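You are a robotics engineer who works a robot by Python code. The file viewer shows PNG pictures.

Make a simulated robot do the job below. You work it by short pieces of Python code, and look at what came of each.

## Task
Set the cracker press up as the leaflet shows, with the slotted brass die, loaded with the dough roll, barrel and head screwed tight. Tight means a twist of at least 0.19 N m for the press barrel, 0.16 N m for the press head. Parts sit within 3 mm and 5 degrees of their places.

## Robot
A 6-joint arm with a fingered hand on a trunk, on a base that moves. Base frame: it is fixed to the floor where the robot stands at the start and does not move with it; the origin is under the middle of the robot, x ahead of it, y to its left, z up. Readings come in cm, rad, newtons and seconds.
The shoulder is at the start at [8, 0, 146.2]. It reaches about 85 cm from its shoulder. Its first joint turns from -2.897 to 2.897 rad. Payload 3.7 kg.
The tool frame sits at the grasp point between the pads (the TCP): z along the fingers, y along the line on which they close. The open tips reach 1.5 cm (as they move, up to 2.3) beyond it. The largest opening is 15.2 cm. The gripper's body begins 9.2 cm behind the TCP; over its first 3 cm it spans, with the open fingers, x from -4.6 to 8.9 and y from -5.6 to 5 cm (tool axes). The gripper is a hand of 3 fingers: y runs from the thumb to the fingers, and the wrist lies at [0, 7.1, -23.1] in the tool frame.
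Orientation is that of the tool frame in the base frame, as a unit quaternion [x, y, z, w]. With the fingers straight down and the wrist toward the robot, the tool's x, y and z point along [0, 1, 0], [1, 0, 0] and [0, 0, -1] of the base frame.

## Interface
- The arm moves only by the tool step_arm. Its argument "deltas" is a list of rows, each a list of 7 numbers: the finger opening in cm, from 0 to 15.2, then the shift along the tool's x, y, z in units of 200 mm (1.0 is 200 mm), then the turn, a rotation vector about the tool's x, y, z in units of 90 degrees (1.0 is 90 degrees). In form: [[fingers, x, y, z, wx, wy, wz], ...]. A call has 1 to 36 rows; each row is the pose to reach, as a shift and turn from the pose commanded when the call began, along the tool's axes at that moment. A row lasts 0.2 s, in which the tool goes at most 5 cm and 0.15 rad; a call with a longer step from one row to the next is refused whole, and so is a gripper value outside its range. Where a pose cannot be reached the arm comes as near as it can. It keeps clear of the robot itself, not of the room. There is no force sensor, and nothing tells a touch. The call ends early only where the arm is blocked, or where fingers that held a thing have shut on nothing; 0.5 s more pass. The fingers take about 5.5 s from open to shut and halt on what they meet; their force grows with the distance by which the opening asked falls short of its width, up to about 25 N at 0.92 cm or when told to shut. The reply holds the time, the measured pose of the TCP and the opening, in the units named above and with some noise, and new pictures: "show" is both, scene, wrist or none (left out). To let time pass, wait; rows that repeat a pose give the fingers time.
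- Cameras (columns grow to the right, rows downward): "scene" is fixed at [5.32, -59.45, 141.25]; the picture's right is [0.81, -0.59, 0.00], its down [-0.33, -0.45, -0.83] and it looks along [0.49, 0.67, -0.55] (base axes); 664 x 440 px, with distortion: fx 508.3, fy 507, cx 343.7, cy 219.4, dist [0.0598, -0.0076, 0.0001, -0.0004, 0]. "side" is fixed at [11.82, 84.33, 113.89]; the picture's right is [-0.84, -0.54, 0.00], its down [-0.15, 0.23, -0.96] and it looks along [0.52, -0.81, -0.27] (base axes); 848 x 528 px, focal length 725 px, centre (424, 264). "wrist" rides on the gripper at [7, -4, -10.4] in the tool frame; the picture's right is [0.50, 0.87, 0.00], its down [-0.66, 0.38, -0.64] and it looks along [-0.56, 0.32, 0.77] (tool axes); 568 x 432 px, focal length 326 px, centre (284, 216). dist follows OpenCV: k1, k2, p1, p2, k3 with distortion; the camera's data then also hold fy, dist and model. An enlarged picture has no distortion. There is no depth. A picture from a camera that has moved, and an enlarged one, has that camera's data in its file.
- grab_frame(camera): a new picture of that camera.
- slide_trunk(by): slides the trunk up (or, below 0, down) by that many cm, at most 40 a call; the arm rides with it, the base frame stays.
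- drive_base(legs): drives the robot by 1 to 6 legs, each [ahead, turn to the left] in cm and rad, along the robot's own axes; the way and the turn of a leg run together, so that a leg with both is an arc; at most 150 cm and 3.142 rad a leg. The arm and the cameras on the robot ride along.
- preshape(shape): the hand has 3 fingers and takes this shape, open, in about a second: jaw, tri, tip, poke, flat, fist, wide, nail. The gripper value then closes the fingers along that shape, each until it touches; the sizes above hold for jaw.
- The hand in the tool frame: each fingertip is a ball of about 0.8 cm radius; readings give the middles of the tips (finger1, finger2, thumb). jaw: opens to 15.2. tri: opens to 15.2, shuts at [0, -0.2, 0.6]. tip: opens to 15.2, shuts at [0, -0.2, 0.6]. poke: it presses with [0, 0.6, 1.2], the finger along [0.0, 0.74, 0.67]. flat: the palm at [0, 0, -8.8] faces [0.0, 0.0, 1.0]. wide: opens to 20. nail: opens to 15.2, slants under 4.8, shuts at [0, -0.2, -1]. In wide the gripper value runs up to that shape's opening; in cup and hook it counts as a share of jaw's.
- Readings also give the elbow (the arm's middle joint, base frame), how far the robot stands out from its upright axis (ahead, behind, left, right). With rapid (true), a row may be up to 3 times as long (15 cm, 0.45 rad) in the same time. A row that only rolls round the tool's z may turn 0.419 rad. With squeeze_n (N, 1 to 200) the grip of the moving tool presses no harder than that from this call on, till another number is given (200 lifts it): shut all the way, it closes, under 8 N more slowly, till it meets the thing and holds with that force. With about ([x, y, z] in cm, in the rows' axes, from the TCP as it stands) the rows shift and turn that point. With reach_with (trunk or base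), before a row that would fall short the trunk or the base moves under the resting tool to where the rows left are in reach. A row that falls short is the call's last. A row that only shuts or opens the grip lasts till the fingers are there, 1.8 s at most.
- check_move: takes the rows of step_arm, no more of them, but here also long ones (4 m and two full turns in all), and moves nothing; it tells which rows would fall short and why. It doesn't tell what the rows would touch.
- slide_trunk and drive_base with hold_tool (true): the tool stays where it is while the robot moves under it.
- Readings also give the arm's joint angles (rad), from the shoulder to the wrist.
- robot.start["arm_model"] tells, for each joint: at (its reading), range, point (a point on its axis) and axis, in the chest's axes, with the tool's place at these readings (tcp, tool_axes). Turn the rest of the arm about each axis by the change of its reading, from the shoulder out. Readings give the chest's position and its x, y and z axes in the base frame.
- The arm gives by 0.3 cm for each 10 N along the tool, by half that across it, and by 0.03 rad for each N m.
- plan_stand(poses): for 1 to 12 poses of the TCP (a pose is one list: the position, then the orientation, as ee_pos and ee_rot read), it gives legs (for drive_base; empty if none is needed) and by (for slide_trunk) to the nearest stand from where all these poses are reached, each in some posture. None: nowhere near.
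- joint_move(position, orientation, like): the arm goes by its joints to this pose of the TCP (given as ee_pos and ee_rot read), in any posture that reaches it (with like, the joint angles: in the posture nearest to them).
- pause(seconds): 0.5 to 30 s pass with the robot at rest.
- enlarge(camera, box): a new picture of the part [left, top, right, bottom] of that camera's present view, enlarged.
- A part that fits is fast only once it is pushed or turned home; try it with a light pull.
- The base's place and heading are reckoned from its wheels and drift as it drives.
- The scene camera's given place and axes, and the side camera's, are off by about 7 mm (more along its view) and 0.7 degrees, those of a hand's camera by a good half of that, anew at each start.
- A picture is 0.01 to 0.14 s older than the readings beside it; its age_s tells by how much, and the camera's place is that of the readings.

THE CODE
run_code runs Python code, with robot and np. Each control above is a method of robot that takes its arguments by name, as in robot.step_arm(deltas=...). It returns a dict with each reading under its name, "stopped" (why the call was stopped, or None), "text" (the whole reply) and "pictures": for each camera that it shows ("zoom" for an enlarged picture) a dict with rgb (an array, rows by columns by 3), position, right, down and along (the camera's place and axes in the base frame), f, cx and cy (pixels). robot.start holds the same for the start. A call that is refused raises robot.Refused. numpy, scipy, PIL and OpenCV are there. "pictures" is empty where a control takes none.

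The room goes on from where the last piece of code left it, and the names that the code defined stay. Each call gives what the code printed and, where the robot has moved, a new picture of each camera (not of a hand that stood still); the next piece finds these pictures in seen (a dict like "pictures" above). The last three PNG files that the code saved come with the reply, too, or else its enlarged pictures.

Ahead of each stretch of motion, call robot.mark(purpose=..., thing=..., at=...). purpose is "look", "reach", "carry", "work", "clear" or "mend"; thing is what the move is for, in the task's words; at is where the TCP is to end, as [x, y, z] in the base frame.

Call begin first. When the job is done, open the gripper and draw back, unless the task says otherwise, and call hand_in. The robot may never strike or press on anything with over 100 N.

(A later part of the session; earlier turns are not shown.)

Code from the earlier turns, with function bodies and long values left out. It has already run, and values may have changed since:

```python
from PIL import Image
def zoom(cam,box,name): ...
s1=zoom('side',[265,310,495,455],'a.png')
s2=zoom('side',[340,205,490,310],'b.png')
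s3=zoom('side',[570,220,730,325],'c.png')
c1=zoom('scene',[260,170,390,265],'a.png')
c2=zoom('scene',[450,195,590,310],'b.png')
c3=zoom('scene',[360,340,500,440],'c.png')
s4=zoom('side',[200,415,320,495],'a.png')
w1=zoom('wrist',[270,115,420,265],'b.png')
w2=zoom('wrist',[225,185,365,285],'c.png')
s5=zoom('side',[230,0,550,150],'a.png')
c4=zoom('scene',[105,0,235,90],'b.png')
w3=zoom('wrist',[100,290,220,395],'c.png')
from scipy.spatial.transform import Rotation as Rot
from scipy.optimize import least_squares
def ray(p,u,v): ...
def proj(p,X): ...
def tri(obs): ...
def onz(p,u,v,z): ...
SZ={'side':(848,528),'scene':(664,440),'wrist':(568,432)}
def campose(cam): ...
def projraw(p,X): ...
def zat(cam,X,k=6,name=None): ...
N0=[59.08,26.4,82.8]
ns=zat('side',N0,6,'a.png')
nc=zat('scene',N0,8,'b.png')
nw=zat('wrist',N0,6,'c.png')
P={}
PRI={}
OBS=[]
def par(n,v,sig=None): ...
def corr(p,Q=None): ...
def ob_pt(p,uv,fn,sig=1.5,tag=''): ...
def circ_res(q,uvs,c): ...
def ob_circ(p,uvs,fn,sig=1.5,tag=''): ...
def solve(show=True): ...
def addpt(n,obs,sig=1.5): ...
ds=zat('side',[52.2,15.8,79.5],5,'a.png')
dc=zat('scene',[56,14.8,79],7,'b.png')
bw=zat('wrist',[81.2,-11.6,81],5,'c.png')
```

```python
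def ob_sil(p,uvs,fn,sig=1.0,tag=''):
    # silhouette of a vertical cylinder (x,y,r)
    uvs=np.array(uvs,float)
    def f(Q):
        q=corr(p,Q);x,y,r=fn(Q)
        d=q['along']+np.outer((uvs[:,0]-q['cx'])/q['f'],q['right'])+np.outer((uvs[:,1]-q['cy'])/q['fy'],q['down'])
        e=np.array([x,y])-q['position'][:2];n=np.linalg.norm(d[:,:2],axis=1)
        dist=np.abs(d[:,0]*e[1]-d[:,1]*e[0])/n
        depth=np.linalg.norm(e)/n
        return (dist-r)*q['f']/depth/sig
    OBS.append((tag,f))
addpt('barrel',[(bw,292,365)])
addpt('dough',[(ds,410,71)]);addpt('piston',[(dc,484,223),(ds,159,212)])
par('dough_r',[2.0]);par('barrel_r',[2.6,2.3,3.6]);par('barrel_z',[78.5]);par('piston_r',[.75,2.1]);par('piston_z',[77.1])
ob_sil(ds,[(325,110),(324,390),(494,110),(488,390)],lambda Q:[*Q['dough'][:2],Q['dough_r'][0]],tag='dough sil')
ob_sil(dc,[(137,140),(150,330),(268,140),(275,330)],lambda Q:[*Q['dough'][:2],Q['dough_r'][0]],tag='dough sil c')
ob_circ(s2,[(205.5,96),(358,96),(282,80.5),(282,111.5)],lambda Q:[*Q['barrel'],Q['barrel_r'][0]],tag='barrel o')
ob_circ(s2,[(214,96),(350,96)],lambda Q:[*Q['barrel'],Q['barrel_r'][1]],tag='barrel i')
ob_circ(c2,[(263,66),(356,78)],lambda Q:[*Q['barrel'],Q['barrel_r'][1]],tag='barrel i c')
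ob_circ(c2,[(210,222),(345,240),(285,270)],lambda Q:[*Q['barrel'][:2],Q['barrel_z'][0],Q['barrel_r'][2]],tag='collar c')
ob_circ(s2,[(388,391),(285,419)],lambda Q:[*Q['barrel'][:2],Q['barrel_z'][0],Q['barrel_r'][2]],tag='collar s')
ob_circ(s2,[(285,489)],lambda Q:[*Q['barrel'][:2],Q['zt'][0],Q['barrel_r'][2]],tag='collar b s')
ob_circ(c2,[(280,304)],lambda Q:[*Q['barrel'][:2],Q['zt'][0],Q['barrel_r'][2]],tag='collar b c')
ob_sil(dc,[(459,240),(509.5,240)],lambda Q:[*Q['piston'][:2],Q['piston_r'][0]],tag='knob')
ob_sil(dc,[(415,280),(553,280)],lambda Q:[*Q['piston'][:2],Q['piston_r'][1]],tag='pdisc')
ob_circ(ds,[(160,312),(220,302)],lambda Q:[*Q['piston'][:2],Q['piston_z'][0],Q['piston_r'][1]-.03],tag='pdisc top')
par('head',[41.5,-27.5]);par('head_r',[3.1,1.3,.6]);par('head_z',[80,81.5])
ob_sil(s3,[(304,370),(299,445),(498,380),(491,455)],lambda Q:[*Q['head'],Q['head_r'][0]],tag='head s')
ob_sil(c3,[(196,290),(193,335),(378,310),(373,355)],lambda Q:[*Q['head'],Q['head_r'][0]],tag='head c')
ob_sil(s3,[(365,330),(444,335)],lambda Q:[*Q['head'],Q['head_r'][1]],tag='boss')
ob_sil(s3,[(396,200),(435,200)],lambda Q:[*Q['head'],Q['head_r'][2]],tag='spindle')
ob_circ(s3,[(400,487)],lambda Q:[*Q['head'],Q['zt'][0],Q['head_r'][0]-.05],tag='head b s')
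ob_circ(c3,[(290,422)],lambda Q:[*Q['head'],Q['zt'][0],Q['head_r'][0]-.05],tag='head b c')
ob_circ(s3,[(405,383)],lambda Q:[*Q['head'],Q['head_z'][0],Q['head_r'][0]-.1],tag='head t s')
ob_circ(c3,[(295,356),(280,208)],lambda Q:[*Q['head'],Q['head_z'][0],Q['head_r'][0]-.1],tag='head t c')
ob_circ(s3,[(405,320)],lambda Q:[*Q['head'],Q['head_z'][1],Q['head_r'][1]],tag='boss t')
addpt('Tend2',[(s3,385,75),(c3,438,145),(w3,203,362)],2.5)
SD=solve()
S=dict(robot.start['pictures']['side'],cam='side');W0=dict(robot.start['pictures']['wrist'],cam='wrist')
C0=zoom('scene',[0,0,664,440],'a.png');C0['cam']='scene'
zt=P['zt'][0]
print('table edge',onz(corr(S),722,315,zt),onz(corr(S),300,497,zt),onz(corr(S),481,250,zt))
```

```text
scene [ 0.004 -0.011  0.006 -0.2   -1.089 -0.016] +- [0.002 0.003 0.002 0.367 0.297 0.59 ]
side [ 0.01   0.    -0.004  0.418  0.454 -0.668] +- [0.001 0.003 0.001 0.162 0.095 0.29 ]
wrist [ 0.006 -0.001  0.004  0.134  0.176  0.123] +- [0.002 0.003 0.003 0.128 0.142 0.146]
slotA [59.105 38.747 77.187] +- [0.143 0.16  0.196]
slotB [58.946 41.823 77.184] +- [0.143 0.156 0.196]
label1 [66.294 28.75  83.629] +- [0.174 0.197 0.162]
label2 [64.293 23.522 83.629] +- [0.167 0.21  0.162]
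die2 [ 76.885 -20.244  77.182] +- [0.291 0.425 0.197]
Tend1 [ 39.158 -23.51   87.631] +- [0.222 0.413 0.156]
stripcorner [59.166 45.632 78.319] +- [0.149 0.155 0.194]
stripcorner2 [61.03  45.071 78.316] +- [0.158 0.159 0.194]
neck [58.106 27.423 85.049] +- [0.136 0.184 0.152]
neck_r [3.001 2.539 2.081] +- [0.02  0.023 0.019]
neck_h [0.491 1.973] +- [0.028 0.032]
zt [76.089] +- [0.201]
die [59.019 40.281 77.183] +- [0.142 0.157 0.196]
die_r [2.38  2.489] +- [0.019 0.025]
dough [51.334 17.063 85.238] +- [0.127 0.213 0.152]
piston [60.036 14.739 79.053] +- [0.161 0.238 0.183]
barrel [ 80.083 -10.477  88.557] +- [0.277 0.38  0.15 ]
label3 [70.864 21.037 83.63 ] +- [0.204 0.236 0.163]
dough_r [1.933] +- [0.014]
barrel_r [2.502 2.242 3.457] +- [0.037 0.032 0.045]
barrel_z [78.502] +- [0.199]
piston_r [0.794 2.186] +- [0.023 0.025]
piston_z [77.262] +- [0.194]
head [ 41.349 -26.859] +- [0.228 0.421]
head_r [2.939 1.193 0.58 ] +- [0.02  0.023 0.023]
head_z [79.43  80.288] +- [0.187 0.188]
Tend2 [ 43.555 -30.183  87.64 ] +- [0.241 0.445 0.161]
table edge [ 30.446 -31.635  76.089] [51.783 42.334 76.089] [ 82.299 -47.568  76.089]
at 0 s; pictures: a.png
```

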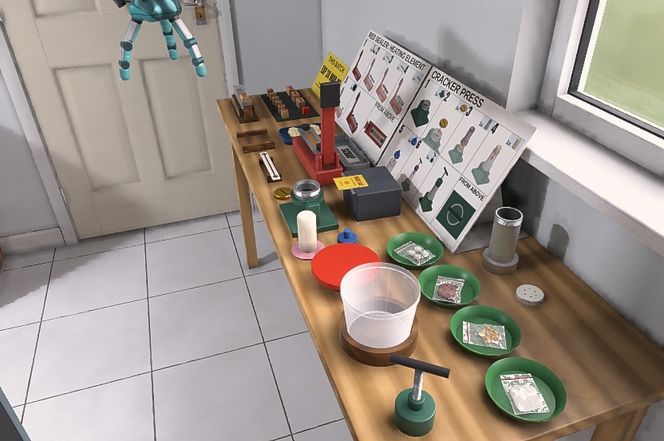

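```python
AM=robot.start['arm_model']
J=[0,1,3,4,5,6]
q0=np.array(AM['at'])[J];QR=np.array(AM['range'])[J];JP=np.array(AM['point'])[J];JA=np.array(AM['axis'])[J]
JA=JA/np.linalg.norm(JA,axis=1)[:,None]
T0=np.array(AM['tcp']);R0=np.array(AM['tool_axes']).T
def fk(q,full=False):
    R=np.eye(3);t=np.zeros(3);pts=[];axs=[]
    for i in range(6):
        pts.append(R@JP[i]+t);axs.append(R@JA[i])
        Ri=Rot.from_rotvec(JA[i]*(q[i]-q0[i])).as_matrix()
        t=t+R@(JP[i]-Ri@JP[i]);R=R@Ri
    if full: return R@T0+t,R@R0,np.array(pts),np.array(axs)
    return R@T0+t,R@R0
def Ryaw(psi):
    a=np.radians(psi);return np.array([[-np.sin(a),np.cos(a),0],[np.cos(a),np.sin(a),0],[0,0,-1.]]).T
def ik(pos,R,q,chest,head=0.0):
    Rc=Rot.from_euler('z',head).as_matrix()
    pos=Rc.T@(np.array(pos)-chest);R=Rc.T@R;q=np.array(q,float)
    for it in range(60):
        p,Rr,pts,axs=fk(q,True)
        e=np.r_[pos-p,30*Rot.from_matrix(R@Rr.T).as_rotvec()]
        if np.linalg.norm(e)<1e-3: break
        Jm=np.vstack([np.cross(axs,p-pts).T,30*axs.T])
        dq=np.linalg.solve(Jm.T@Jm+0.05*np.eye(6),Jm.T@e)
        q=q+dq*min(1,0.25/np.abs(dq).max())
    return q,np.linalg.norm(e),np.minimum(q-QR[:,0],QR[:,1]-q)
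cS,cC,cW=corr(S),corr(C0),corr(W0)
print('sealer handle top',tri([(cS,200,162),(cC,330,85)]))
print('leaflet top right',tri([(cS,319,137),(cC,537,128)]))
print('leaflet bottom right',tri([(cS,384,312),(cC,455,252)]),onz(cC,455,252,zt))
print('leaflet top left',tri([(cS,49,155),(cC,432,66)]))
print('sealer base corner',tri([(cS,213,390),(cW,415,181)]))
print('tub rim',tri([(cS,573,259),(cC,380,287)]))
print('wall/table back',onz(cC,535,238,zt),onz(cC,660,345,zt))
print('stand corners',[onz(corr(c1),u,v,zt+1.2) for u,v in ((145,158),(205,291),(417,248))],[onz(corr(s1),u,v,zt+1.2) for u,v in ((227,487),(582,341),(36,340))])
print('floor pts of base',[onz(cW,u,v,20) for u,v in ((197,70),(170,130),(110,157))])
print('leg',onz(cS,670,520,55),onz(cW,188,163,0))
print(robot.plan_stand(poses=[[80.08,-10.48,86]+list(Rot.from_matrix(Ryaw(170)).as_quat()),[59,40.3,77.5]+list(Rot.from_matrix(Ryaw(-100)).as_quat()),[41.3,-26.9,79]+list(Rot.from_matrix(Ryaw(150)).as_quat())]))
zoom('wrist',[0,0,260,200],'a.png');
```

```text
sealer handle top (array([ 70.385,  34.995, 103.943]), [0.29, 0.29])
leaflet top right (array([ 90.239,  -6.131, 102.338]), [0.27, 0.27])
leaflet bottom right (array([75.297, -2.673, 76.554]), [0.22, 0.22]) [76.118 -2.096 76.089]
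leaflet top left (array([100.842,  33.319, 102.732]), [0.02, 0.02])
sealer base corner (array([64.133, 40.242, 82.477]), [0.55, 0.55])
tub rim (array([ 47.636, -10.953,  87.21 ]), [0.04, 0.04])
wall/table back [93.969 -9.023 76.089] [ 84.585 -40.966  76.089]
stand corners [array([55.08 , 35.517, 77.289]), array([51.188, 23.144, 77.289]), array([61.568, 20.031, 77.289])] [array([54.665, 35.31 , 77.289]), array([51.407, 22.456, 77.289]), array([65.442, 31.622, 77.289])]
floor pts of base [array([26.002, 15.858, 20.   ]), array([24.812, -6.641, 20.   ]), array([  9.524, -27.086,  20.   ])]
leg [29.448 -4.707 55.   ] [ 34.234 -29.303   0.   ]
{'stopped': None, 'text': 'legs: [[0.0, 0.321], [23.72, 0.0], [0.0, -0.321]]\nby: -20.0', 'legs': [[0.0, 0.321], [23.72, 0.0], [0.0, -0.321]], 'by': -20.0, 'pictures': {}}
at 0 s; pictures: scene, wrist, side, a.png
```

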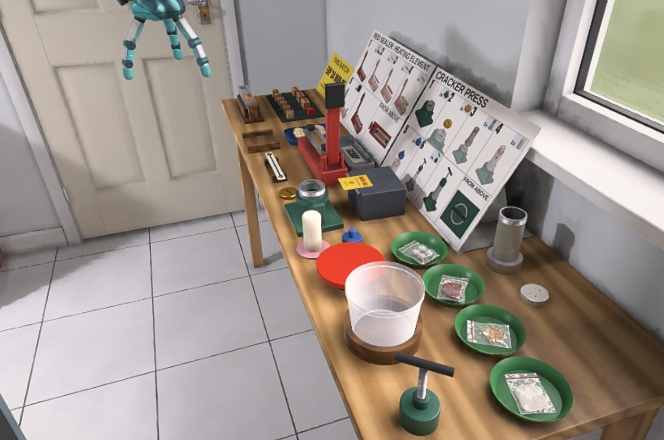

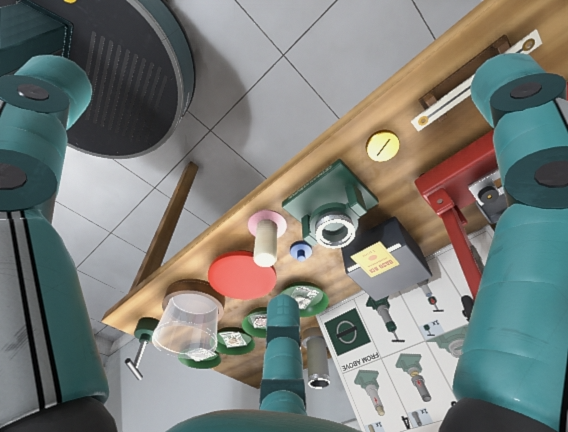

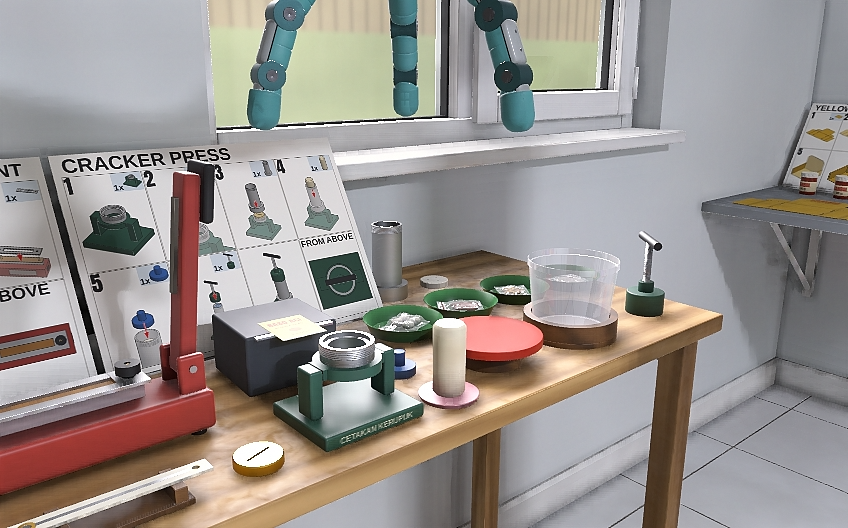

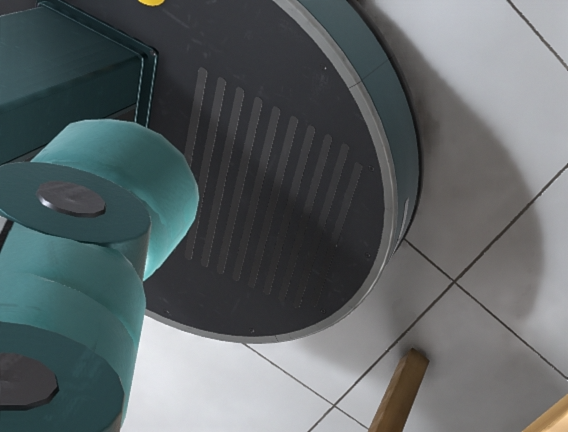

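```python
def ik_all(pos,R,chest,head=0.0):
    # analytic: spherical wrist; returns list of q within limits
    Rc=Rot.from_euler('z',head).as_matrix()
    p=Rc.T@(np.array(pos)-chest);Rr=Rc.T@R
    wt=R0.T@(JP[4]-T0);w=p+Rr@wt
    d=w-JP[1];L1=np.linalg.norm(JP[2]-JP[1]);L2=np.linalg.norm(JP[4]-JP[2])
    D=np.linalg.norm(d)
    def el(v): return np.arctan2(-v[2],np.hypot(v[0],v[1]))
    e1=el(JP[2]-JP[1]);e2=el(JP[4]-JP[2])
    if D>L1+L2-1e-3: return []
    b=np.pi-np.arccos(np.clip((L1**2+L2**2-D*D)/(2*L1*L2),-1,1));a=np.arccos(np.clip((L1**2+D*D-L2**2)/(2*L1*D),-1,1))
    q=q0.copy();q[0]=-np.arctan2(d[1],d[0]);q[1]=q0[1]-((el(d)-a)-e1)*SG;q[2]=q0[2]-(b-(e2-e1))*SG
    return q,b,e1,e2
SG=1
print(JP, JA)
for dq in (0.1,):
    for i in (1,2):
        q=q0.copy();q[i]+=dq;print(i,fk(q,True)[2][[2,4]]-JP[[2,4]])
```

```text
[[  8.    -0.03   9.83]
 [  8.    -0.03   0.01]
 [ 28.67  25.85  -8.94]
 [ 33.97  32.48 -12.18]
 [ 45.07  46.37 -11.62]
 [ 40.57  46.37 -16.98]] [[ 0.     0.    -1.   ]
 [ 0.781 -0.624 -0.   ]
 [ 0.781 -0.624 -0.   ]
 [ 0.624  0.781  0.032]
 [ 0.661 -0.506 -0.555]
 [-0.643  0.    -0.766]]
1 [[0.455 0.569 3.351]
 [0.54  0.675 5.987]]
2 [[0.    0.    0.   ]
 [0.085 0.106 2.636]]
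at 0 s; pictures: none, as the robot has not moved
```

```python
def rotm(a,t):
    K=np.array([[0,-a[2],a[1]],[a[2],0,-a[0]],[-a[1],a[0],0]]);return np.eye(3)+np.sin(t)*K+(1-np.cos(t))*K@K
WT=R0.T@(JP[4]-T0);L1=np.linalg.norm(JP[2]-JP[1]);L2=np.linalg.norm(JP[4]-JP[2])
el=lambda v:np.arctan2(v[2],np.hypot(v[0],v[1]))
E1=el(JP[2]-JP[1]);E2=el(JP[4]-JP[2])
def sang(a,b,n):
    a=a-n*(a@n);b=b-n*(b@n);return np.arctan2(np.cross(a,b)@n,a@b)
wrap=lambda a:(a+np.pi)%(2*np.pi)-np.pi
def ika(pos,R,chest,head=0.0):
    Rc=rotm([0,0,1],head);p=Rc.T@(np.array(pos)-chest);Rr=Rc.T@R
    d=p+Rr@WT-JP[1];D=np.linalg.norm(d)
    if D>L1+L2-1e-3: return None
    b=np.pi-np.arccos(np.clip((L1**2+L2**2-D*D)/(2*L1*L2),-1,1));a=np.arccos(np.clip((L1**2+D*D-L2**2)/(2*L1*D),-1,1))
    q=q0.copy();q[0]=-np.arctan2(d[1],d[0]);q[1]=q0[1]+(el(d)-a-E1);q[2]=q0[2]+b-(E2-E1)
    R3=rotm(JA[0],q[0]-q0[0])@rotm(JA[1],q[1]-q0[1])@rotm(JA[2],q[2]-q0[2])
    M=R3.T@Rr@R0.T;t=M@JA[5]
    q[4]=-np.arccos(np.clip(t@JA[3],-1,1))
    v=rotm(JA[4],q[4]-q0[4])@JA[5]
    q[3]=wrap(q0[3]+sang(v,t,JA[3]))
    M2=(rotm(JA[3],q[3]-q0[3])@rotm(JA[4],q[4]-q0[4])).T@M
    q[5]=wrap(q0[5]+sang(JA[4],M2@JA[4],JA[5]))
    return q
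def marg(pos,R,chest,head=0):
    q=ika(pos,R,chest,head)
    if q is None: return -9
    m=np.minimum(q-QR[:,0],QR[:,1]-q);m[2]=min(m[2],q[2]-0.42)
    return m.min()
print(ika(robot.start['ee_pos'],Ryaw(0),np.array(robot.start['chest position'])),q0)
def rng(pos,chest,head=0):
    ps=np.arange(0,420,5);ok=[marg(pos,Ryaw(p),np.array(chest,float),head)>0.04 for p in ps]
    out=[];s=None
    for p,o in zip(list(ps)+[420],ok+[False]):
        if o and s is None:s=p
        if not o and s is not None: out.append((int(s),int(p-5)));s=None
    return out
T={'die':[59,40.3,77.7],'neck':[58.1,27.4,86.5],'bscrew':[58.1,27.4,94],'dough in':[58.1,27.4,106],'hscrew':[58.1,27.4,98],'barrel':[80.1,-10.5,86.5],'barrelup':[78,-10.5,98],'dough':[51.3,17,84],'piston':[60,14.7,79],'head':[41.3,-26.9,79]}
for bx,by,h in ((15,0,0),(20,2,.2),(24,3,.25)):
    for cz in (146,138,130,122):
        print(bx,by,cz,{k:rng(v,[bx,by,cz],h) for k,v in T.items()})
```

```text
[-0.896  1.236  0.323  0.577 -1.974  1.014] [-0.897  1.204  0.398  0.588 -2.01   1.041]
15 0 146 {'die': [], 'neck': [(105, 210), (225, 330)], 'bscrew': [(105, 205), (230, 330)], 'dough in': [(140, 205), (230, 295)], 'hscrew': [(120, 205), (230, 315)], 'barrel': [], 'barrelup': [(95, 160), (180, 245)], 'dough': [(80, 205), (220, 340)], 'piston': [(105, 195), (210, 295)], 'head': [(0, 115), (130, 415)]}
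15 0 138 {'die': [(210, 220), (235, 245)], 'neck': [(105, 205), (230, 330)], 'bscrew': [(130, 205), (230, 305)], 'dough in': [(170, 200), (235, 265)], 'hscrew': [(140, 205), (230, 295)], 'barrel': [(130, 160), (180, 210)], 'barrelup': [(70, 155), (180, 270)], 'dough': [(115, 200), (220, 305)], 'piston': [(60, 190), (210, 340)], 'head': [(10, 115), (135, 235), (370, 415)]}
15 0 130 {'die': [(155, 220), (240, 300)], 'neck': [(135, 205), (230, 305)], 'bscrew': [(155, 205), (235, 280)], 'dough in': [], 'hscrew': [(170, 200), (235, 265)], 'barrel': [(95, 160), (180, 245)], 'barrelup': [(75, 155), (185, 265)], 'dough': [(135, 200), (225, 285)], 'piston': [(105, 190), (215, 300)], 'head': [(35, 115), (135, 210), (395, 415)]}
15 0 122 {'die': [(125, 215), (240, 330)], 'neck': [(155, 205), (235, 280)], 'bscrew': [(200, 200), (235, 235)], 'dough in': [], 'hscrew': [], 'barrel': [(80, 155), (180, 260)], 'barrelup': [(95, 155), (185, 240)], 'dough': [(165, 195), (225, 260)], 'piston': [(125, 190), (215, 275)], 'head': [(60, 110), (135, 190)]}
20 2 146 {'die': [], 'neck': [(85, 210), (225, 355)], 'bscrew': [(120, 205), (230, 315)], 'dough in': [(155, 205), (235, 280)], 'hscrew': [(130, 205), (230, 305)], 'barrel': [(140, 155), (175, 190)], 'barrelup': [(55, 155), (175, 270), (415, 415)], 'dough': [(90, 200), (220, 330)], 'piston': [(0, 190), (205, 415)], 'head': [(0, 105), (120, 415)]}
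20 2 138 {'die': [(150, 220), (240, 305)], 'neck': [(120, 205), (230, 315)], 'bscrew': [(140, 205), (230, 295)], 'dough in': [(235, 235)], 'hscrew': [(155, 205), (235, 280)], 'barrel': [(90, 155), (175, 240)], 'barrelup': [(65, 150), (175, 260)], 'dough': [(120, 200), (220, 300)], 'piston': [(85, 190), (210, 315)], 'head': [(0, 105), (125, 230), (360, 415)]}
20 2 130 {'die': [(105, 220), (240, 355)], 'neck': [(145, 205), (230, 295)], 'bscrew': [(170, 200), (235, 265)], 'dough in': [], 'hscrew': [(235, 235)], 'barrel': [(60, 155), (175, 270)], 'barrelup': [(90, 150), (180, 240)], 'dough': [(140, 200), (220, 280)], 'piston': [(110, 190), (210, 290)], 'head': [(25, 105), (125, 200), (385, 415)]}
20 2 122 {'die': [(135, 220), (240, 325)], 'neck': [(170, 200), (235, 265)], 'bscrew': [], 'dough in': [], 'hscrew': [], 'barrel': [(70, 150), (180, 260)], 'barrelup': [(110, 145), (180, 215)], 'dough': [(175, 175), (245, 245)], 'piston': [(130, 185), (210, 265)], 'head': [(50, 100), (125, 180), (410, 415)]}
24 3 146 {'die': [(190, 225), (240, 275)], 'neck': [(100, 210), (230, 340)], 'bscrew': [(130, 210), (230, 315)], 'dough in': [(165, 205), (235, 280)], 'hscrew': [(140, 210), (230, 300)], 'barrel': [(100, 155), (170, 225)], 'barrelup': [(45, 150), (175, 275), (405, 415)], 'dough': [(95, 205), (220, 325)], 'piston': [(0, 190), (205, 415)], 'head': [(0, 100), (115, 415)]}
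24 3 138 {'die': [(125, 225), (240, 340)], 'neck': [(130, 210), (230, 310)], 'bscrew': [(150, 210), (235, 290)], 'dough in': [], 'hscrew': [(165, 205), (235, 280)], 'barrel': [(60, 150), (175, 265)], 'barrelup': [(75, 150), (175, 245)], 'dough': [(125, 205), (220, 300)], 'piston': [(90, 190), (210, 310)], 'head': [(0, 100), (115, 220), (350, 415)]}
24 3 130 {'die': [(115, 220), (245, 350)], 'neck': [(150, 205), (235, 290)], 'bscrew': [(180, 205), (235, 260)], 'dough in': [], 'hscrew': [], 'barrel': [(60, 150), (175, 265)], 'barrelup': [(100, 145), (175, 225)], 'dough': [(145, 200), (220, 280)], 'piston': [(115, 190), (210, 285)], 'head': [(20, 95), (115, 195), (380, 415)]}
24 3 122 {'die': [(145, 220), (245, 320)], 'neck': [(185, 205), (240, 255)], 'bscrew': [], 'dough in': [], 'hscrew': [], 'barrel': [(85, 150), (175, 240)], 'barrelup': [(140, 140), (180, 185)], 'dough': [], 'piston': [(135, 185), (210, 260)], 'head': [(40, 95), (120, 175), (400, 415)]}
at 0 s; pictures: none, as the robot has not moved
```

```python
for z in (89,91,93,95,98,106):
    row=[]
    for d in (34,38,42,46,50,54,58):
        ps=[p for p in range(180,-180,-3)];ok=[marg([8+d,0,z],Ryaw(p),np.array([0,0,147.8]))>0.04 for p in ps]
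        i=ok.index(True) if True in ok else None
        if i is None: row.append(None);continue
        j=i
        while j<len(ok) and ok[j]: j+=1
        row.append((d,ps[i],ps[j-1]))
    print(z,row)
print('sealer corner bottom',tri([(corr(s4),128,55),(corr(w1),490,187)]))
print('sealer corner top',tri([(corr(nc),410,95),(corr(w1),518,232),(cS,210,392)]))
print('sealer foot',tri([(corr(s4),35,115),(corr(w1),510,175)]))
a=zoom('side',[120,150,300,440],'a.png');a['cam']='side'
b=zoom('scene',[280,75,380,195],'b.png');b['cam']='scene'
sa,sb=a,b
```

```text
89 [(34, 171, 63), (38, 171, 54), (42, 171, 24), (46, 171, 75), (50, 171, 108), (54, 174, 144), None]
91 [(34, 171, 72), (38, 171, 66), (42, 171, 45), (46, 171, 60), (50, 171, 96), (54, 171, 129), None]
93 [(34, 171, 78), (38, 171, 72), (42, 171, 60), (46, 171, 45), (50, 171, 84), (54, 171, 117), (58, 174, 165)]
95 [(34, 171, 84), (38, 171, 78), (42, 171, 72), (46, 171, 45), (50, 171, 75), (54, 171, 108), (58, 171, 144)]
98 [(34, 171, 93), (38, 171, 87), (42, 171, 81), (46, 171, 69), (50, 171, 60), (54, 171, 96), (58, 171, 129)]
106 [(34, 168, 117), (38, 168, 111), (42, 168, 105), (46, 168, 96), (50, 168, 84), (54, 168, 66), (58, 171, 99)]
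sealer corner bottom (array([67.458, 38.396, 77.244]), [0.13, 0.13])
sealer corner top (array([67.984, 38.275, 80.721]), [0.2, 0.32, 0.14])
sealer foot (array([68.709, 39.246, 76.18 ]), [0.08, 0.08])
at 0 s; pictures: a.png, b.png
```

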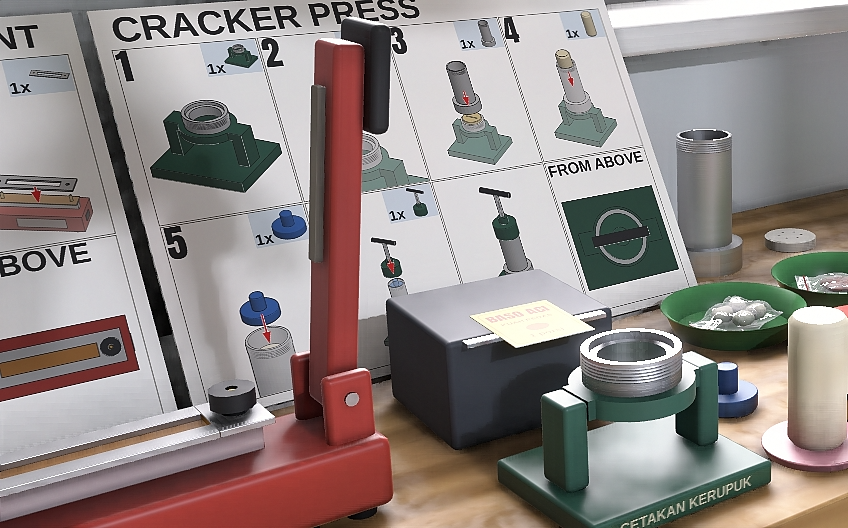

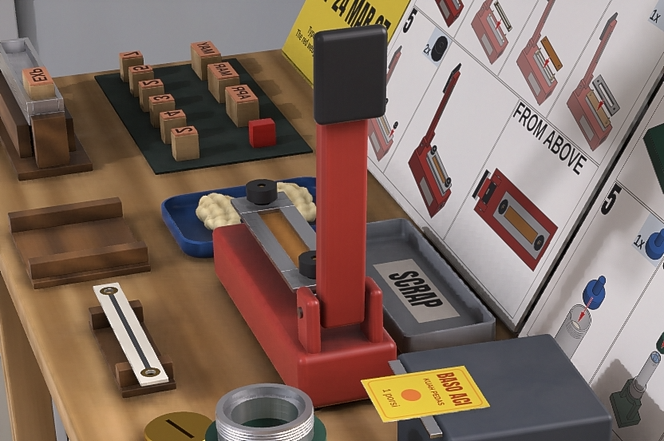

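```python
r=robot.grab_frame(camera='wrist');print(r.keys());print(r['text'])
robot.mark(purpose='reach',thing='slotted brass die',at=[59.0,40.3,77.7])
r=robot.drive_base(legs=[[14,0.15]]);print(r['text'])
if r['stopped'] is None:
    r=robot.slide_trunk(by=-15);print(r['text'])
cur=r
```

```text
dict_keys(['stopped', 'text', 'taken', 'pictures'])
taken
time: 1.8
ee_pos: [44.87, 52.69, 111.46]
ee_rot: [0.653, 0.757, -0.001, 0.001]
grip_width: 15.17
shape: jaw
fingertips: [[7.34, 4.18, 0.57], [-7.26, 4.22, 0.61], [0.0, -8.49, 0.6]]
joint angles: [-0.897, 1.204, 0.0, 0.4, 0.588, -2.011, 1.042]
elbow: [38.48, 30.88, 137.41]
trunk travel left (down, up): [-82.3, 1.7]
robot x, y, heading: [14.19, 1.53, 0.145]
stands out: [51.4, 26.8, 56.0, 30.4]
chest position: [14.27, 1.4, 146.19]
chest axes: [[0.9892, 0.1463, -0.0018], [-0.1463, 0.9892, -0.0007], [0.0017, 0.0009, 1.0]]
time: 4.2
ee_pos: [44.88, 52.63, 96.56]
ee_rot: [0.653, 0.757, 0.0, 0.0]
grip_width: 15.17
shape: jaw
fingertips: [[7.34, 4.18, 0.57], [-7.26, 4.22, 0.61], [0.0, -8.49, 0.6]]
joint angles: [-0.897, 1.204, 0.0, 0.401, 0.59, -2.012, 1.044]
elbow: [38.46, 30.94, 122.33]
trunk travel left (down, up): [-67.3, 16.7]
robot x, y, heading: [14.19, 1.53, 0.145]
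stands out: [51.1, 26.8, 56.0, 30.4]
chest position: [14.03, 1.33, 131.2]
chest axes: [[0.9892, 0.1465, 0.0001], [-0.1465, 0.9892, 0.0], [-0.0001, 0.0, 1.0]]
at 4 s; pictures: scene, wrist, side
```

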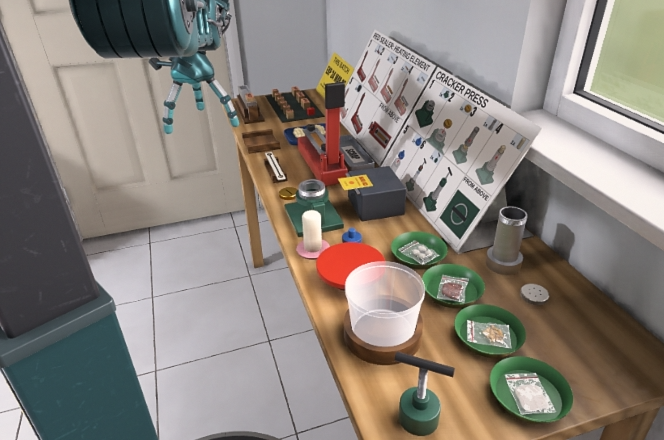

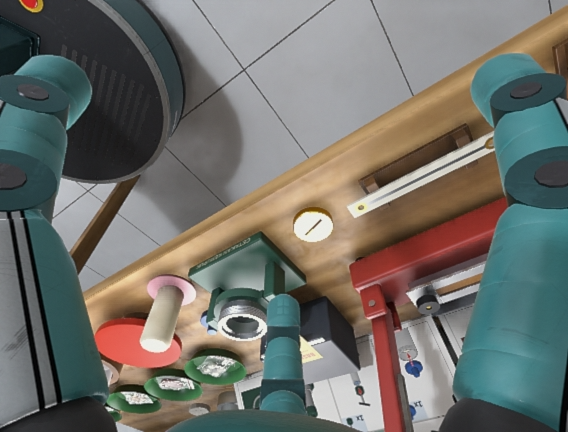

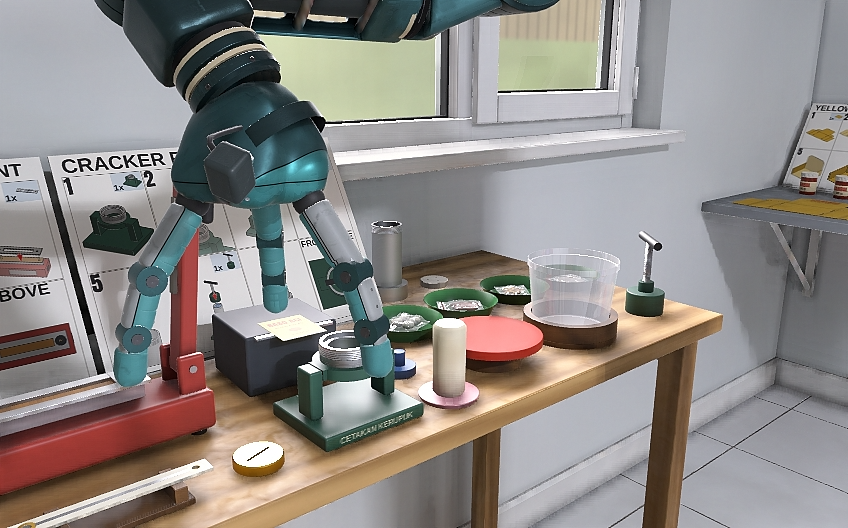

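```python
def pose(r): return np.array(r['ee_pos']),Rot.from_quat(r['ee_rot']).as_matrix()
def tips(r):
    p,R=pose(r);return p+np.array(r['fingertips'])@R.T
r1=cur
w4=zat('wrist',[59,42.5,77.2],3.5,'a.png');w5=zat('wrist',[55.5,23,84],3,'b.png');c5=zat('scene',[44.9,52.6,98],5,'c.png')
for n in ('slotA','slotB','stripcorner','stripcorner2'): print(n,proj(corr(w4),P[n]))
for n in ('neck','dough','piston','label1'): print(n,proj(corr(w5),P[n]))
print(proj(corr(c5),tips(r1)))
print(w4['position'],w5['position'])
```

```text
slotA [211.061 282.213]
slotB [265.922 227.787]
stripcorner [354.737 181.574]
stripcorner2 [383.103 220.07 ]
neck [388.11  218.801]
dough [123.975 274.167]
piston [297.273 234.085]
label1 [561.769 239.625]
[[362.476 238.971]
 [530.793 319.629]
 [204.014 354.598]]
[ 39.77  58.92 107.14] [ 39.77  58.92 107.14]
at 4 s; pictures: a.png, b.png, c.png
```

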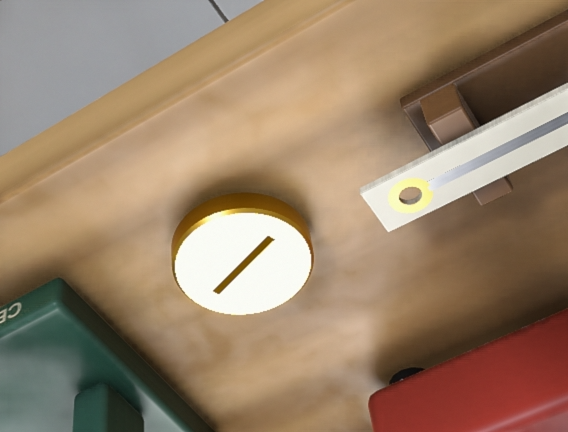

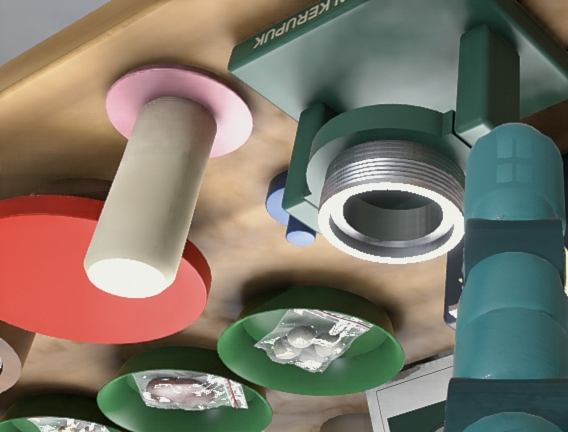

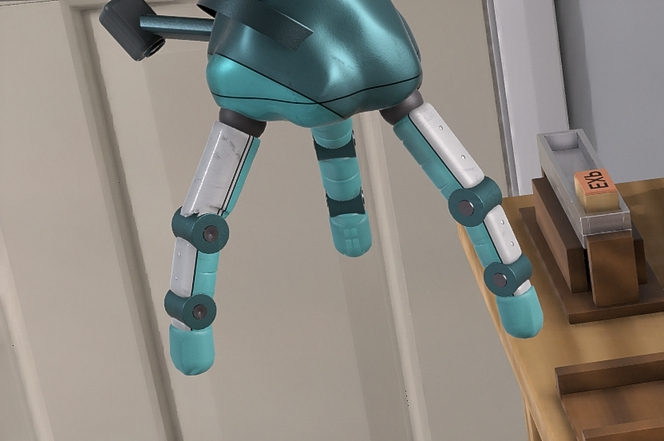

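```python
s6=zoom('side',[100,220,420,420],'a.png');s6['cam']='side'
print(proj(corr(s6),tips(r1)))
```

```text
[[ 75.165 396.168]
 [457.553 216.248]
 [719.479 375.089]]
at 4 s; pictures: a.png
```

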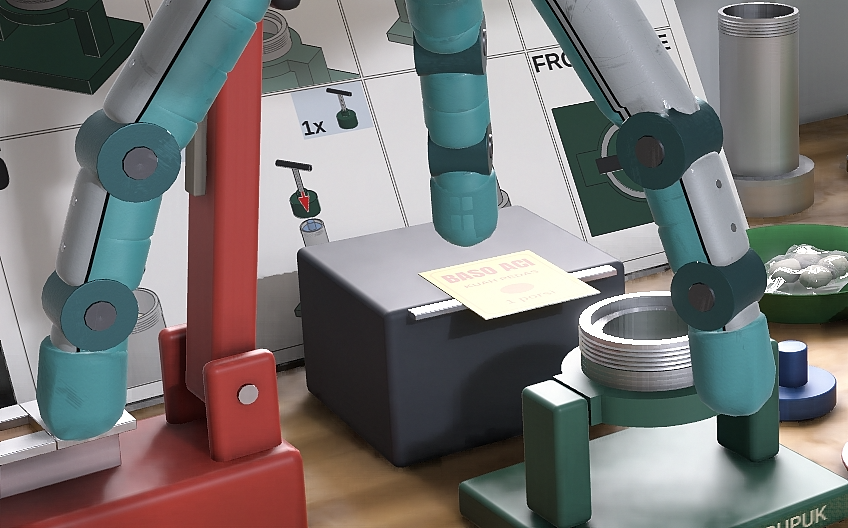

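```python
GC={}
def corr(p,Q=None):
    Q=Q or P
    o=Q[p['cam']]
    R=np.stack([p['right'],p['down'],p['along']],1)
    R2=R@Rot.from_rotvec(o[:3]).as_matrix();pos=np.array(p['position'])+R@o[3:]
    g=p.get('grp')
    if g:
        G=Rot.from_rotvec(Q[g][:3]).as_matrix();R2=G@R2;pos=GC[g]+G@(pos-GC[g])+Q[g][3:]
    return dict(position=pos,right=R2[:,0],down=R2[:,1],along=R2[:,2],f=p['f'],cx=p['cx'],cy=p['cy'],fy=p.get('fy',p['f']),cam=p['cam'],rgb=p['rgb'])
def group(g,r,pics,sig=[.0012]*3+[.04]*3):
    GC[g]=np.array(r['ee_pos']);par(g,np.zeros(6),sig)
    for p in pics:p['grp']=g
group('g0',robot.start,[w1,w2,w3,nw,bw,W0],[.002,.002,.01,.6,.6,.05])
group('g1',r1,[w4,w5])
par('tipoff',[0,0],[.1,.1])
def ob_tips(p,r,g,uvs,sig):
    pos,R=pose(r)
    for t,uv in zip(np.array(r['fingertips']),uvs):
        if uv is None: continue
        def fn(Q,t=t):
            e=np.r_[t[:2]/np.linalg.norm(t[:2]),0]
            X=pos+R@(t+e*Q['tipoff'][0]+np.array([0,0,Q['tipoff'][1]]))
            return GC[g]+Rot.from_rotvec(Q[g][:3]).apply(X-GC[g])+Q[g][3:]
        ob_pt(p,uv,fn,sig,'tip '+g+p['cam'])
OBS[:]=[o for o in OBS if not o[0].startswith('tip')]
ob_tips(s5,robot.start,'g0',[(90,307),(466,281),(762,312)],4)
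ob_tips(c4,robot.start,'g0',[(368,272),(504,353),(130,369)],2.5)
ob_tips(s6,r1,'g1',[(82,402),(464,217),(732,378)],4)
ob_tips(c5,r1,'g1',[(352,240),(522,320),(192,357)],2.5)
addpt('slotA',[(w4,216,292)],1);addpt('slotB',[(w4,271.5,237.5)],1);addpt('stripcorner',[(w4,360,192)],2);addpt('stripcorner2',[(w4,388,232)],2)
addpt('dough',[(w5,127,278)]);addpt('piston',[(w5,300,238)])
ob_circ(w5,[(318,216),(385,183),(400,264),(340,249)],lambda Q:[*Q['neck'],Q['neck_r'][0]],tag='neck w5')
ob_circ(w4,[(175,266),(245,211.5),(311,260),(243,314)],lambda Q:[*Q['die'],Q['die_r'][0]],tag='die w4')
SD=solve()
def chest(r):
    ax=np.array(r['chest axes']);return np.array(r['chest position']),np.arctan2(ax[0][1],ax[0][0])
ch,hd=chest(cur)
for psi in (160,170,180,190,200):
    print(psi,[ika(X,Ryaw(psi),ch,hd) for X in ([59,40.3,77.7],[58.1,27.4,88])])
```

```text
scene [ 0.003 -0.008  0.008 -0.166 -1.187 -0.134] +- [0.002 0.002 0.002 0.343 0.288 0.525]
side [ 0.009  0.002 -0.002  0.047  0.394 -0.509] +- [0.001 0.003 0.001 0.165 0.117 0.224]
wrist [0.006 0.    0.003 0.126 0.086 0.146] +- [0.002 0.003 0.003 0.11  0.119 0.131]
slotA [59.541 38.577 77.094] +- [0.104 0.118 0.158]
slotB [59.385 41.672 77.09 ] +- [0.102 0.111 0.158]
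label1 [66.7   28.55  83.555] +- [0.13  0.159 0.14 ]
label2 [64.676 23.324 83.555] +- [0.13  0.174 0.14 ]
die2 [ 77.17  -20.541  77.086] +- [0.249 0.364 0.16 ]
Tend1 [ 39.351 -23.644  87.556] +- [0.223 0.36  0.148]
stripcorner [59.616 45.483 78.226] +- [0.106 0.107 0.157]
stripcorner2 [61.496 44.906 78.222] +- [0.113 0.111 0.158]
neck [58.487 27.247 84.98 ] +- [0.108 0.149 0.133]
neck_r [3.007 2.545 2.084] +- [0.017 0.021 0.018]
neck_h [0.493 1.979] +- [0.028 0.032]
zt [75.992] +- [0.162]
die [59.456 40.121 77.088] +- [0.103 0.113 0.158]
die_r [2.388 2.496] +- [0.016 0.023]
dough [51.665 16.898 85.166] +- [0.116 0.18  0.135]
piston [60.383 14.551 78.971] +- [0.134 0.2   0.152]
barrel [ 80.399 -10.771  88.487] +- [0.228 0.325 0.139]
label3 [71.259 20.815 83.556] +- [0.158 0.197 0.14 ]
dough_r [1.936] +- [0.012]
barrel_r [2.507 2.247 3.462] +- [0.037 0.031 0.043]
barrel_z [78.41] +- [0.166]
piston_r [0.795 2.191] +- [0.023 0.024]
piston_z [77.175] +- [0.159]
head [ 41.531 -27.02 ] +- [0.226 0.364]
head_r [2.946 1.195 0.581] +- [0.017 0.023 0.022]
head_z [79.341 80.198] +- [0.16  0.162]
Tend2 [ 43.739 -30.35   87.562] +- [0.239 0.387 0.151]
g0 [ 0.    -0.001 -0.005  0.418 -0.153  0.006] +- [0.002 0.002 0.002 0.075 0.084 0.046]
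g1 [ 0.     0.     0.    -0.001 -0.003 -0.006] +- [0.001 0.001 0.001 0.04  0.04  0.038]
tipoff [0.048 0.015] +- [0.047 0.096]
160 [array([-0.777,  0.712,  0.726, -0.697, -1.279, -1.716]), array([-0.6  ,  0.379,  1.723, -0.615, -1.707, -2.257])]
170 [array([-0.767,  0.651,  0.846, -0.655, -1.21 , -1.905]), array([-0.584,  0.351,  1.769, -0.531, -1.632, -2.405])]
180 [array([-0.754,  0.602,  0.938, -0.589, -1.134, -2.098]), array([-0.562,  0.328,  1.807, -0.432, -1.568, -2.559])]
190 [array([-0.736,  0.564,  1.007, -0.5  , -1.061, -2.301]), array([-0.535,  0.309,  1.836, -0.318, -1.516, -2.721])]
200 [array([-0.714,  0.535,  1.059, -0.384, -0.998, -2.519]), array([-0.505,  0.296,  1.857, -0.194, -1.479, -2.889])]
at 4 s; pictures: none, as the robot has not moved
```

```python
from scipy.spatial.transform import Slerp
from scipy.interpolate import PchipInterpolator
def qs(r): return np.array(r['joint angles'])[J]
def yaw(R): return np.degrees(np.arctan2(R[1,1],R[0,1]))%360
def mkrows(poses,base):
    p0,Rb=base
    return [[float(g)]+[float(v) for v in Rb.T@(np.array(p)-p0)/20]+[float(v) for v in Rot.from_matrix(Rb.T@R).as_rotvec()/(np.pi/2)] for p,R,g in poses]
def rep(r):
    p,R=pose(r)
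    print('t',r['time'],'pos',p,'yaw %.1f'%yaw(R),'zaxis',R[:,2],'grip',r['grip_width'],'tips',r['fingertips'],'q',qs(r),'chest',r['chest position'],'stopped',r['stopped'])
AIM=None
def move(poses,base=None,**kw):
    global cur,AIM
    base=base or AIM or pose(cur)
    r=robot.step_arm(deltas=mkrows(poses,base),**kw)
    cur=r;AIM=(np.array(poses[-1][0],float),poses[-1][1]);rep(r)
    if r['stopped'] or np.linalg.norm(pose(r)[0]-AIM[0])>0.5: print(r['text'])
    print('   err',pose(r)[0]-AIM[0],Rot.from_matrix(pose(r)[1]@AIM[1].T).as_rotvec())
    return r
def check(poses,base=None,ch=None):
    base=base or AIM or pose(cur)
    c,h=chest(cur)
    if ch is not None: c=ch
    pp,Rp=base;ms=0;mr=0;mm=[]
    for p,R,g in poses:
        ms=max(ms,np.linalg.norm(p-pp));mr=max(mr,np.linalg.norm(Rot.from_matrix(R@Rp.T).as_rotvec()));pp,Rp=p,R
        mm.append(marg(p,R,c,h))
    print(len(poses),'rows; max step %.2f cm %.3f rad'%(ms,mr),'margins',np.round(mm,2))
    if ch is None: print(robot.check_move(deltas=mkrows(poses,base))['text'])
def ease(t,a=0.2):
    t=np.clip(t,0,1);v=1/(1-a)
    return np.where(t<a,v*t*t/(2*a),np.where(t>1-a,1-v*(1-t)**2/(2*a),v*(t-a/2)))
def seg(i,a,b,e=0.3): return float(ease((i-a)/(b-a),e))
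p0,Rb=pose(cur);D=P['die'].copy()
qa=qs(cur);qb=ika([D[0],D[1],90],Ryaw(178),ch,hd)
Rc=rotm([0,0,1],hd);dR=Rot.from_matrix(Rb@(Rc@fk(qa)[1]).T).as_rotvec()
path=[]
for i in range(1,33):
    s=seg(i,0,27,0.1)
    R=Rot.from_rotvec(dR*(1-s)).as_matrix()@Rc@fk(qa+(qb-qa)*s)[1]
    xy=p0[:2]+(D[:2]-p0[:2])*seg(i,3,28)
    z=p0[2]+(91-p0[2])*seg(i,8,28)+(82.5-91)*seg(i,23,32)
    path.append((np.r_[xy,z],R,15.2+(6.5-15.2)*min(1,i/18)))
for p,R,g in path[::3]: print(p,R[:,2],yaw(R).round(),ika(p,R,ch,hd))
check(path)
```

```text
[44.88 52.63 96.56] [ 0.008  0.017 -1.   ] 9.0 [-0.895  1.147  0.53   0.6   -2.067  1.06 ]
[44.936 52.582 96.56 ] [ 0.09   0.235 -0.968] 22.0 [-0.899  0.913  1.058  0.564 -2.234  0.879]
[45.768 51.868 96.56 ] [ 0.123  0.456 -0.881] 38.0 [-0.878  0.761  1.362  0.422 -2.295  0.459]
[47.601 50.295 96.428] [ 0.081  0.605 -0.792] 59.0 [-0.821  0.663  1.526  0.236 -2.283 -0.069]
[50.086 48.163 95.733] [-0.011  0.667 -0.745] 87.0 [-0.745  0.609  1.584  0.057 -2.189 -0.623]
[52.584 46.018 94.574] [-0.11   0.635 -0.765] 117.0 [-0.687  0.595  1.57  -0.087 -2.039 -1.126]
[55.083 43.874 93.383] [-0.166  0.514 -0.842] 141.0 [-0.659  0.609  1.521 -0.212 -1.878 -1.568]
[57.457 41.837 92.191] [-0.143  0.315 -0.938] 159.0 [-0.67   0.63   1.459 -0.342 -1.72  -1.953]
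[58.956 40.55  90.298] [-0.038  0.068 -0.997] 174.0 [-0.732  0.637  1.365 -0.498 -1.558 -2.244]
[59.456 40.121 86.075] [ 0.  0. -1.] 178.0 [-0.747  0.612  1.237 -0.549 -1.411 -2.247]
[59.456 40.121 82.75 ] [ 0.  0. -1.] 178.0 [-0.747  0.602  1.13  -0.562 -1.311 -2.183]
32 rows; max step 1.47 cm 0.139 rad margins [-0.06 -0.12 -0.18 -0.23 -0.26 -0.28 -0.29 -0.29 -0.29 -0.28 -0.25 -0.22
 -0.18 -0.14 -0.08 -0.03  0.02  0.08  0.13  0.18  0.24  0.29  0.34  0.39
  0.45  0.51  0.56  0.6   0.64  0.67  0.7   0.7 ]
would fall short: row 2, 3, 4, 5, 6, 7, 8, 9, 10, 11, 12, 13, 14, 15, 16, 17, 18, 19, 20, 21, 22, 23, 24, 25, 26, 27, 28, 29, 30, 31, 32 (row 2: joint 5 at its end (1 is at the shoulder); short by 0.2 cm and 0.07 rad; another posture of the arm reaches the last pose; with reach_with the robot looks for a place from which the rows are in reach)
fingertips at the last pose, as now bent (base frame): [[55.0, 33.0, 81.9], [55.5, 47.6, 81.9], [67.8, 39.8, 81.9]]
at 4 s; pictures: scene, wrist, side
```

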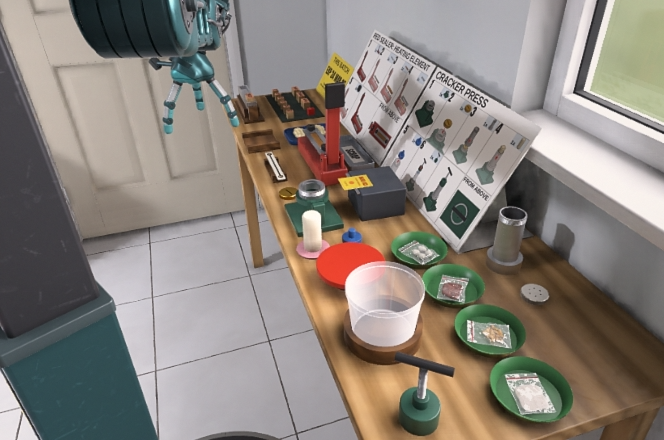

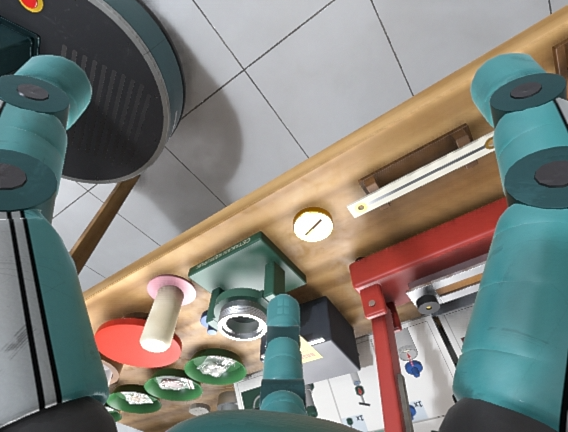

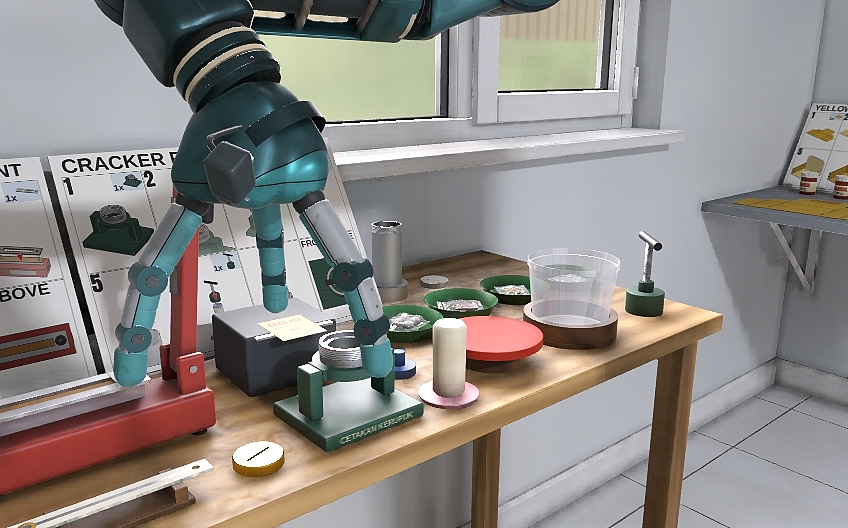

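```python
def fkb(q):
    p,R=fk(q);return ch+Rc@p,Rc@R
qb=ika([D[0]-0.5,D[1]+0.5,88],Ryaw(178),ch,hd)
dp=p0-fkb(qa)[0]
path=[]
for i in range(1,32):
    s=seg(i,0,27,0.1)
    q=qa+(qb-qa)*s
    q[0]+=0.17*np.sin(np.pi*s);q[3]-=0.25*np.sin(np.pi*s)*0;q[4]-=0.12*np.sin(np.pi*s)
    p,R=fkb(q);R=Rot.from_rotvec(dR*(1-s)).as_matrix()@R;p=p+dp*(1-s)
    p=p+(np.array([D[0],D[1],82.5])-fkb(qb)[0])*seg(i,24,31)
    path.append((p,R,15.2+(6.5-15.2)*min(1,i/18)))
for p,R,g in path[::3]: print(p,R[:,2],yaw(R).round(),'wrist',p+R@WT,'cam',p+R@np.array([8,-4.6,-11]))
check(path)
```

```text
[45.294 52.692 96.415] [ 0.007  0.015 -1.   ] 9.0 wrist [ 52.118  53.481 119.526] cam [ 39.4    59.693 107.479]
[50.449 53.127 94.88 ] [ 0.082  0.196 -0.977] 19.0 wrist [ 55.166  50.94  118.423] cam [ 42.455  56.842 106.214]
[55.425 52.817 93.714] [ 0.126  0.379 -0.917] 33.0 wrist [ 58.106  47.766 117.136] cam [ 45.603  52.375 104.178]
[58.568 51.908 92.881] [ 0.111  0.512 -0.852] 51.0 wrist [ 59.913  44.924 115.918] cam [ 48.194  47.344 101.695]
[59.851 50.653 92.002] [ 0.043  0.583 -0.812] 74.0 wrist [ 60.469  42.773 114.779] cam [50.556 42.294 99.064]
[59.672 49.08  90.853] [-0.055  0.576 -0.816] 101.0 wrist [ 59.816  41.467 113.729] cam [53.134 37.756 96.786]
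[58.801 47.04  89.465] [-0.137  0.478 -0.867] 128.0 wrist [ 58.106  40.921 112.776] cam [56.216 34.28  95.519]
[58.205 44.419 88.228] [-0.146  0.294 -0.945] 152.0 wrist [ 55.58   40.855 111.928] cam [59.643 32.367 95.899]
[58.663 41.399 87.597] [-0.044  0.062 -0.997] 173.0 wrist [ 52.682  40.866 110.948] cam [62.678 32.217 97.88 ]
[59.254 40.321 84.689] [ 0.  0. -1.] 178.0 wrist [ 52.188  40.572 107.739] cam [63.572 32.165 95.689]
[59.456 40.121 82.5  ] [ 0.  0. -1.] 178.0 wrist [ 52.39   40.373 105.55 ] cam [63.774 31.966 93.5  ]
31 rows; max step 2.07 cm 0.161 rad margins [-0.02 -0.01 -0.01  0.    0.01  0.02  0.04  0.05  0.06  0.08  0.09  0.11
  0.13  0.16  0.18  0.21  0.24  0.27  0.3   0.33  0.36  0.4   0.44  0.47
  0.52  0.56  0.6   0.63  0.67  0.7   0.7 ]
every row is in reach
fingertips at the last pose, as now bent (base frame): [[55.0, 33.0, 81.9], [55.5, 47.6, 81.9], [67.8, 39.8, 81.9]]
at 4 s; pictures: scene, wrist, side
```

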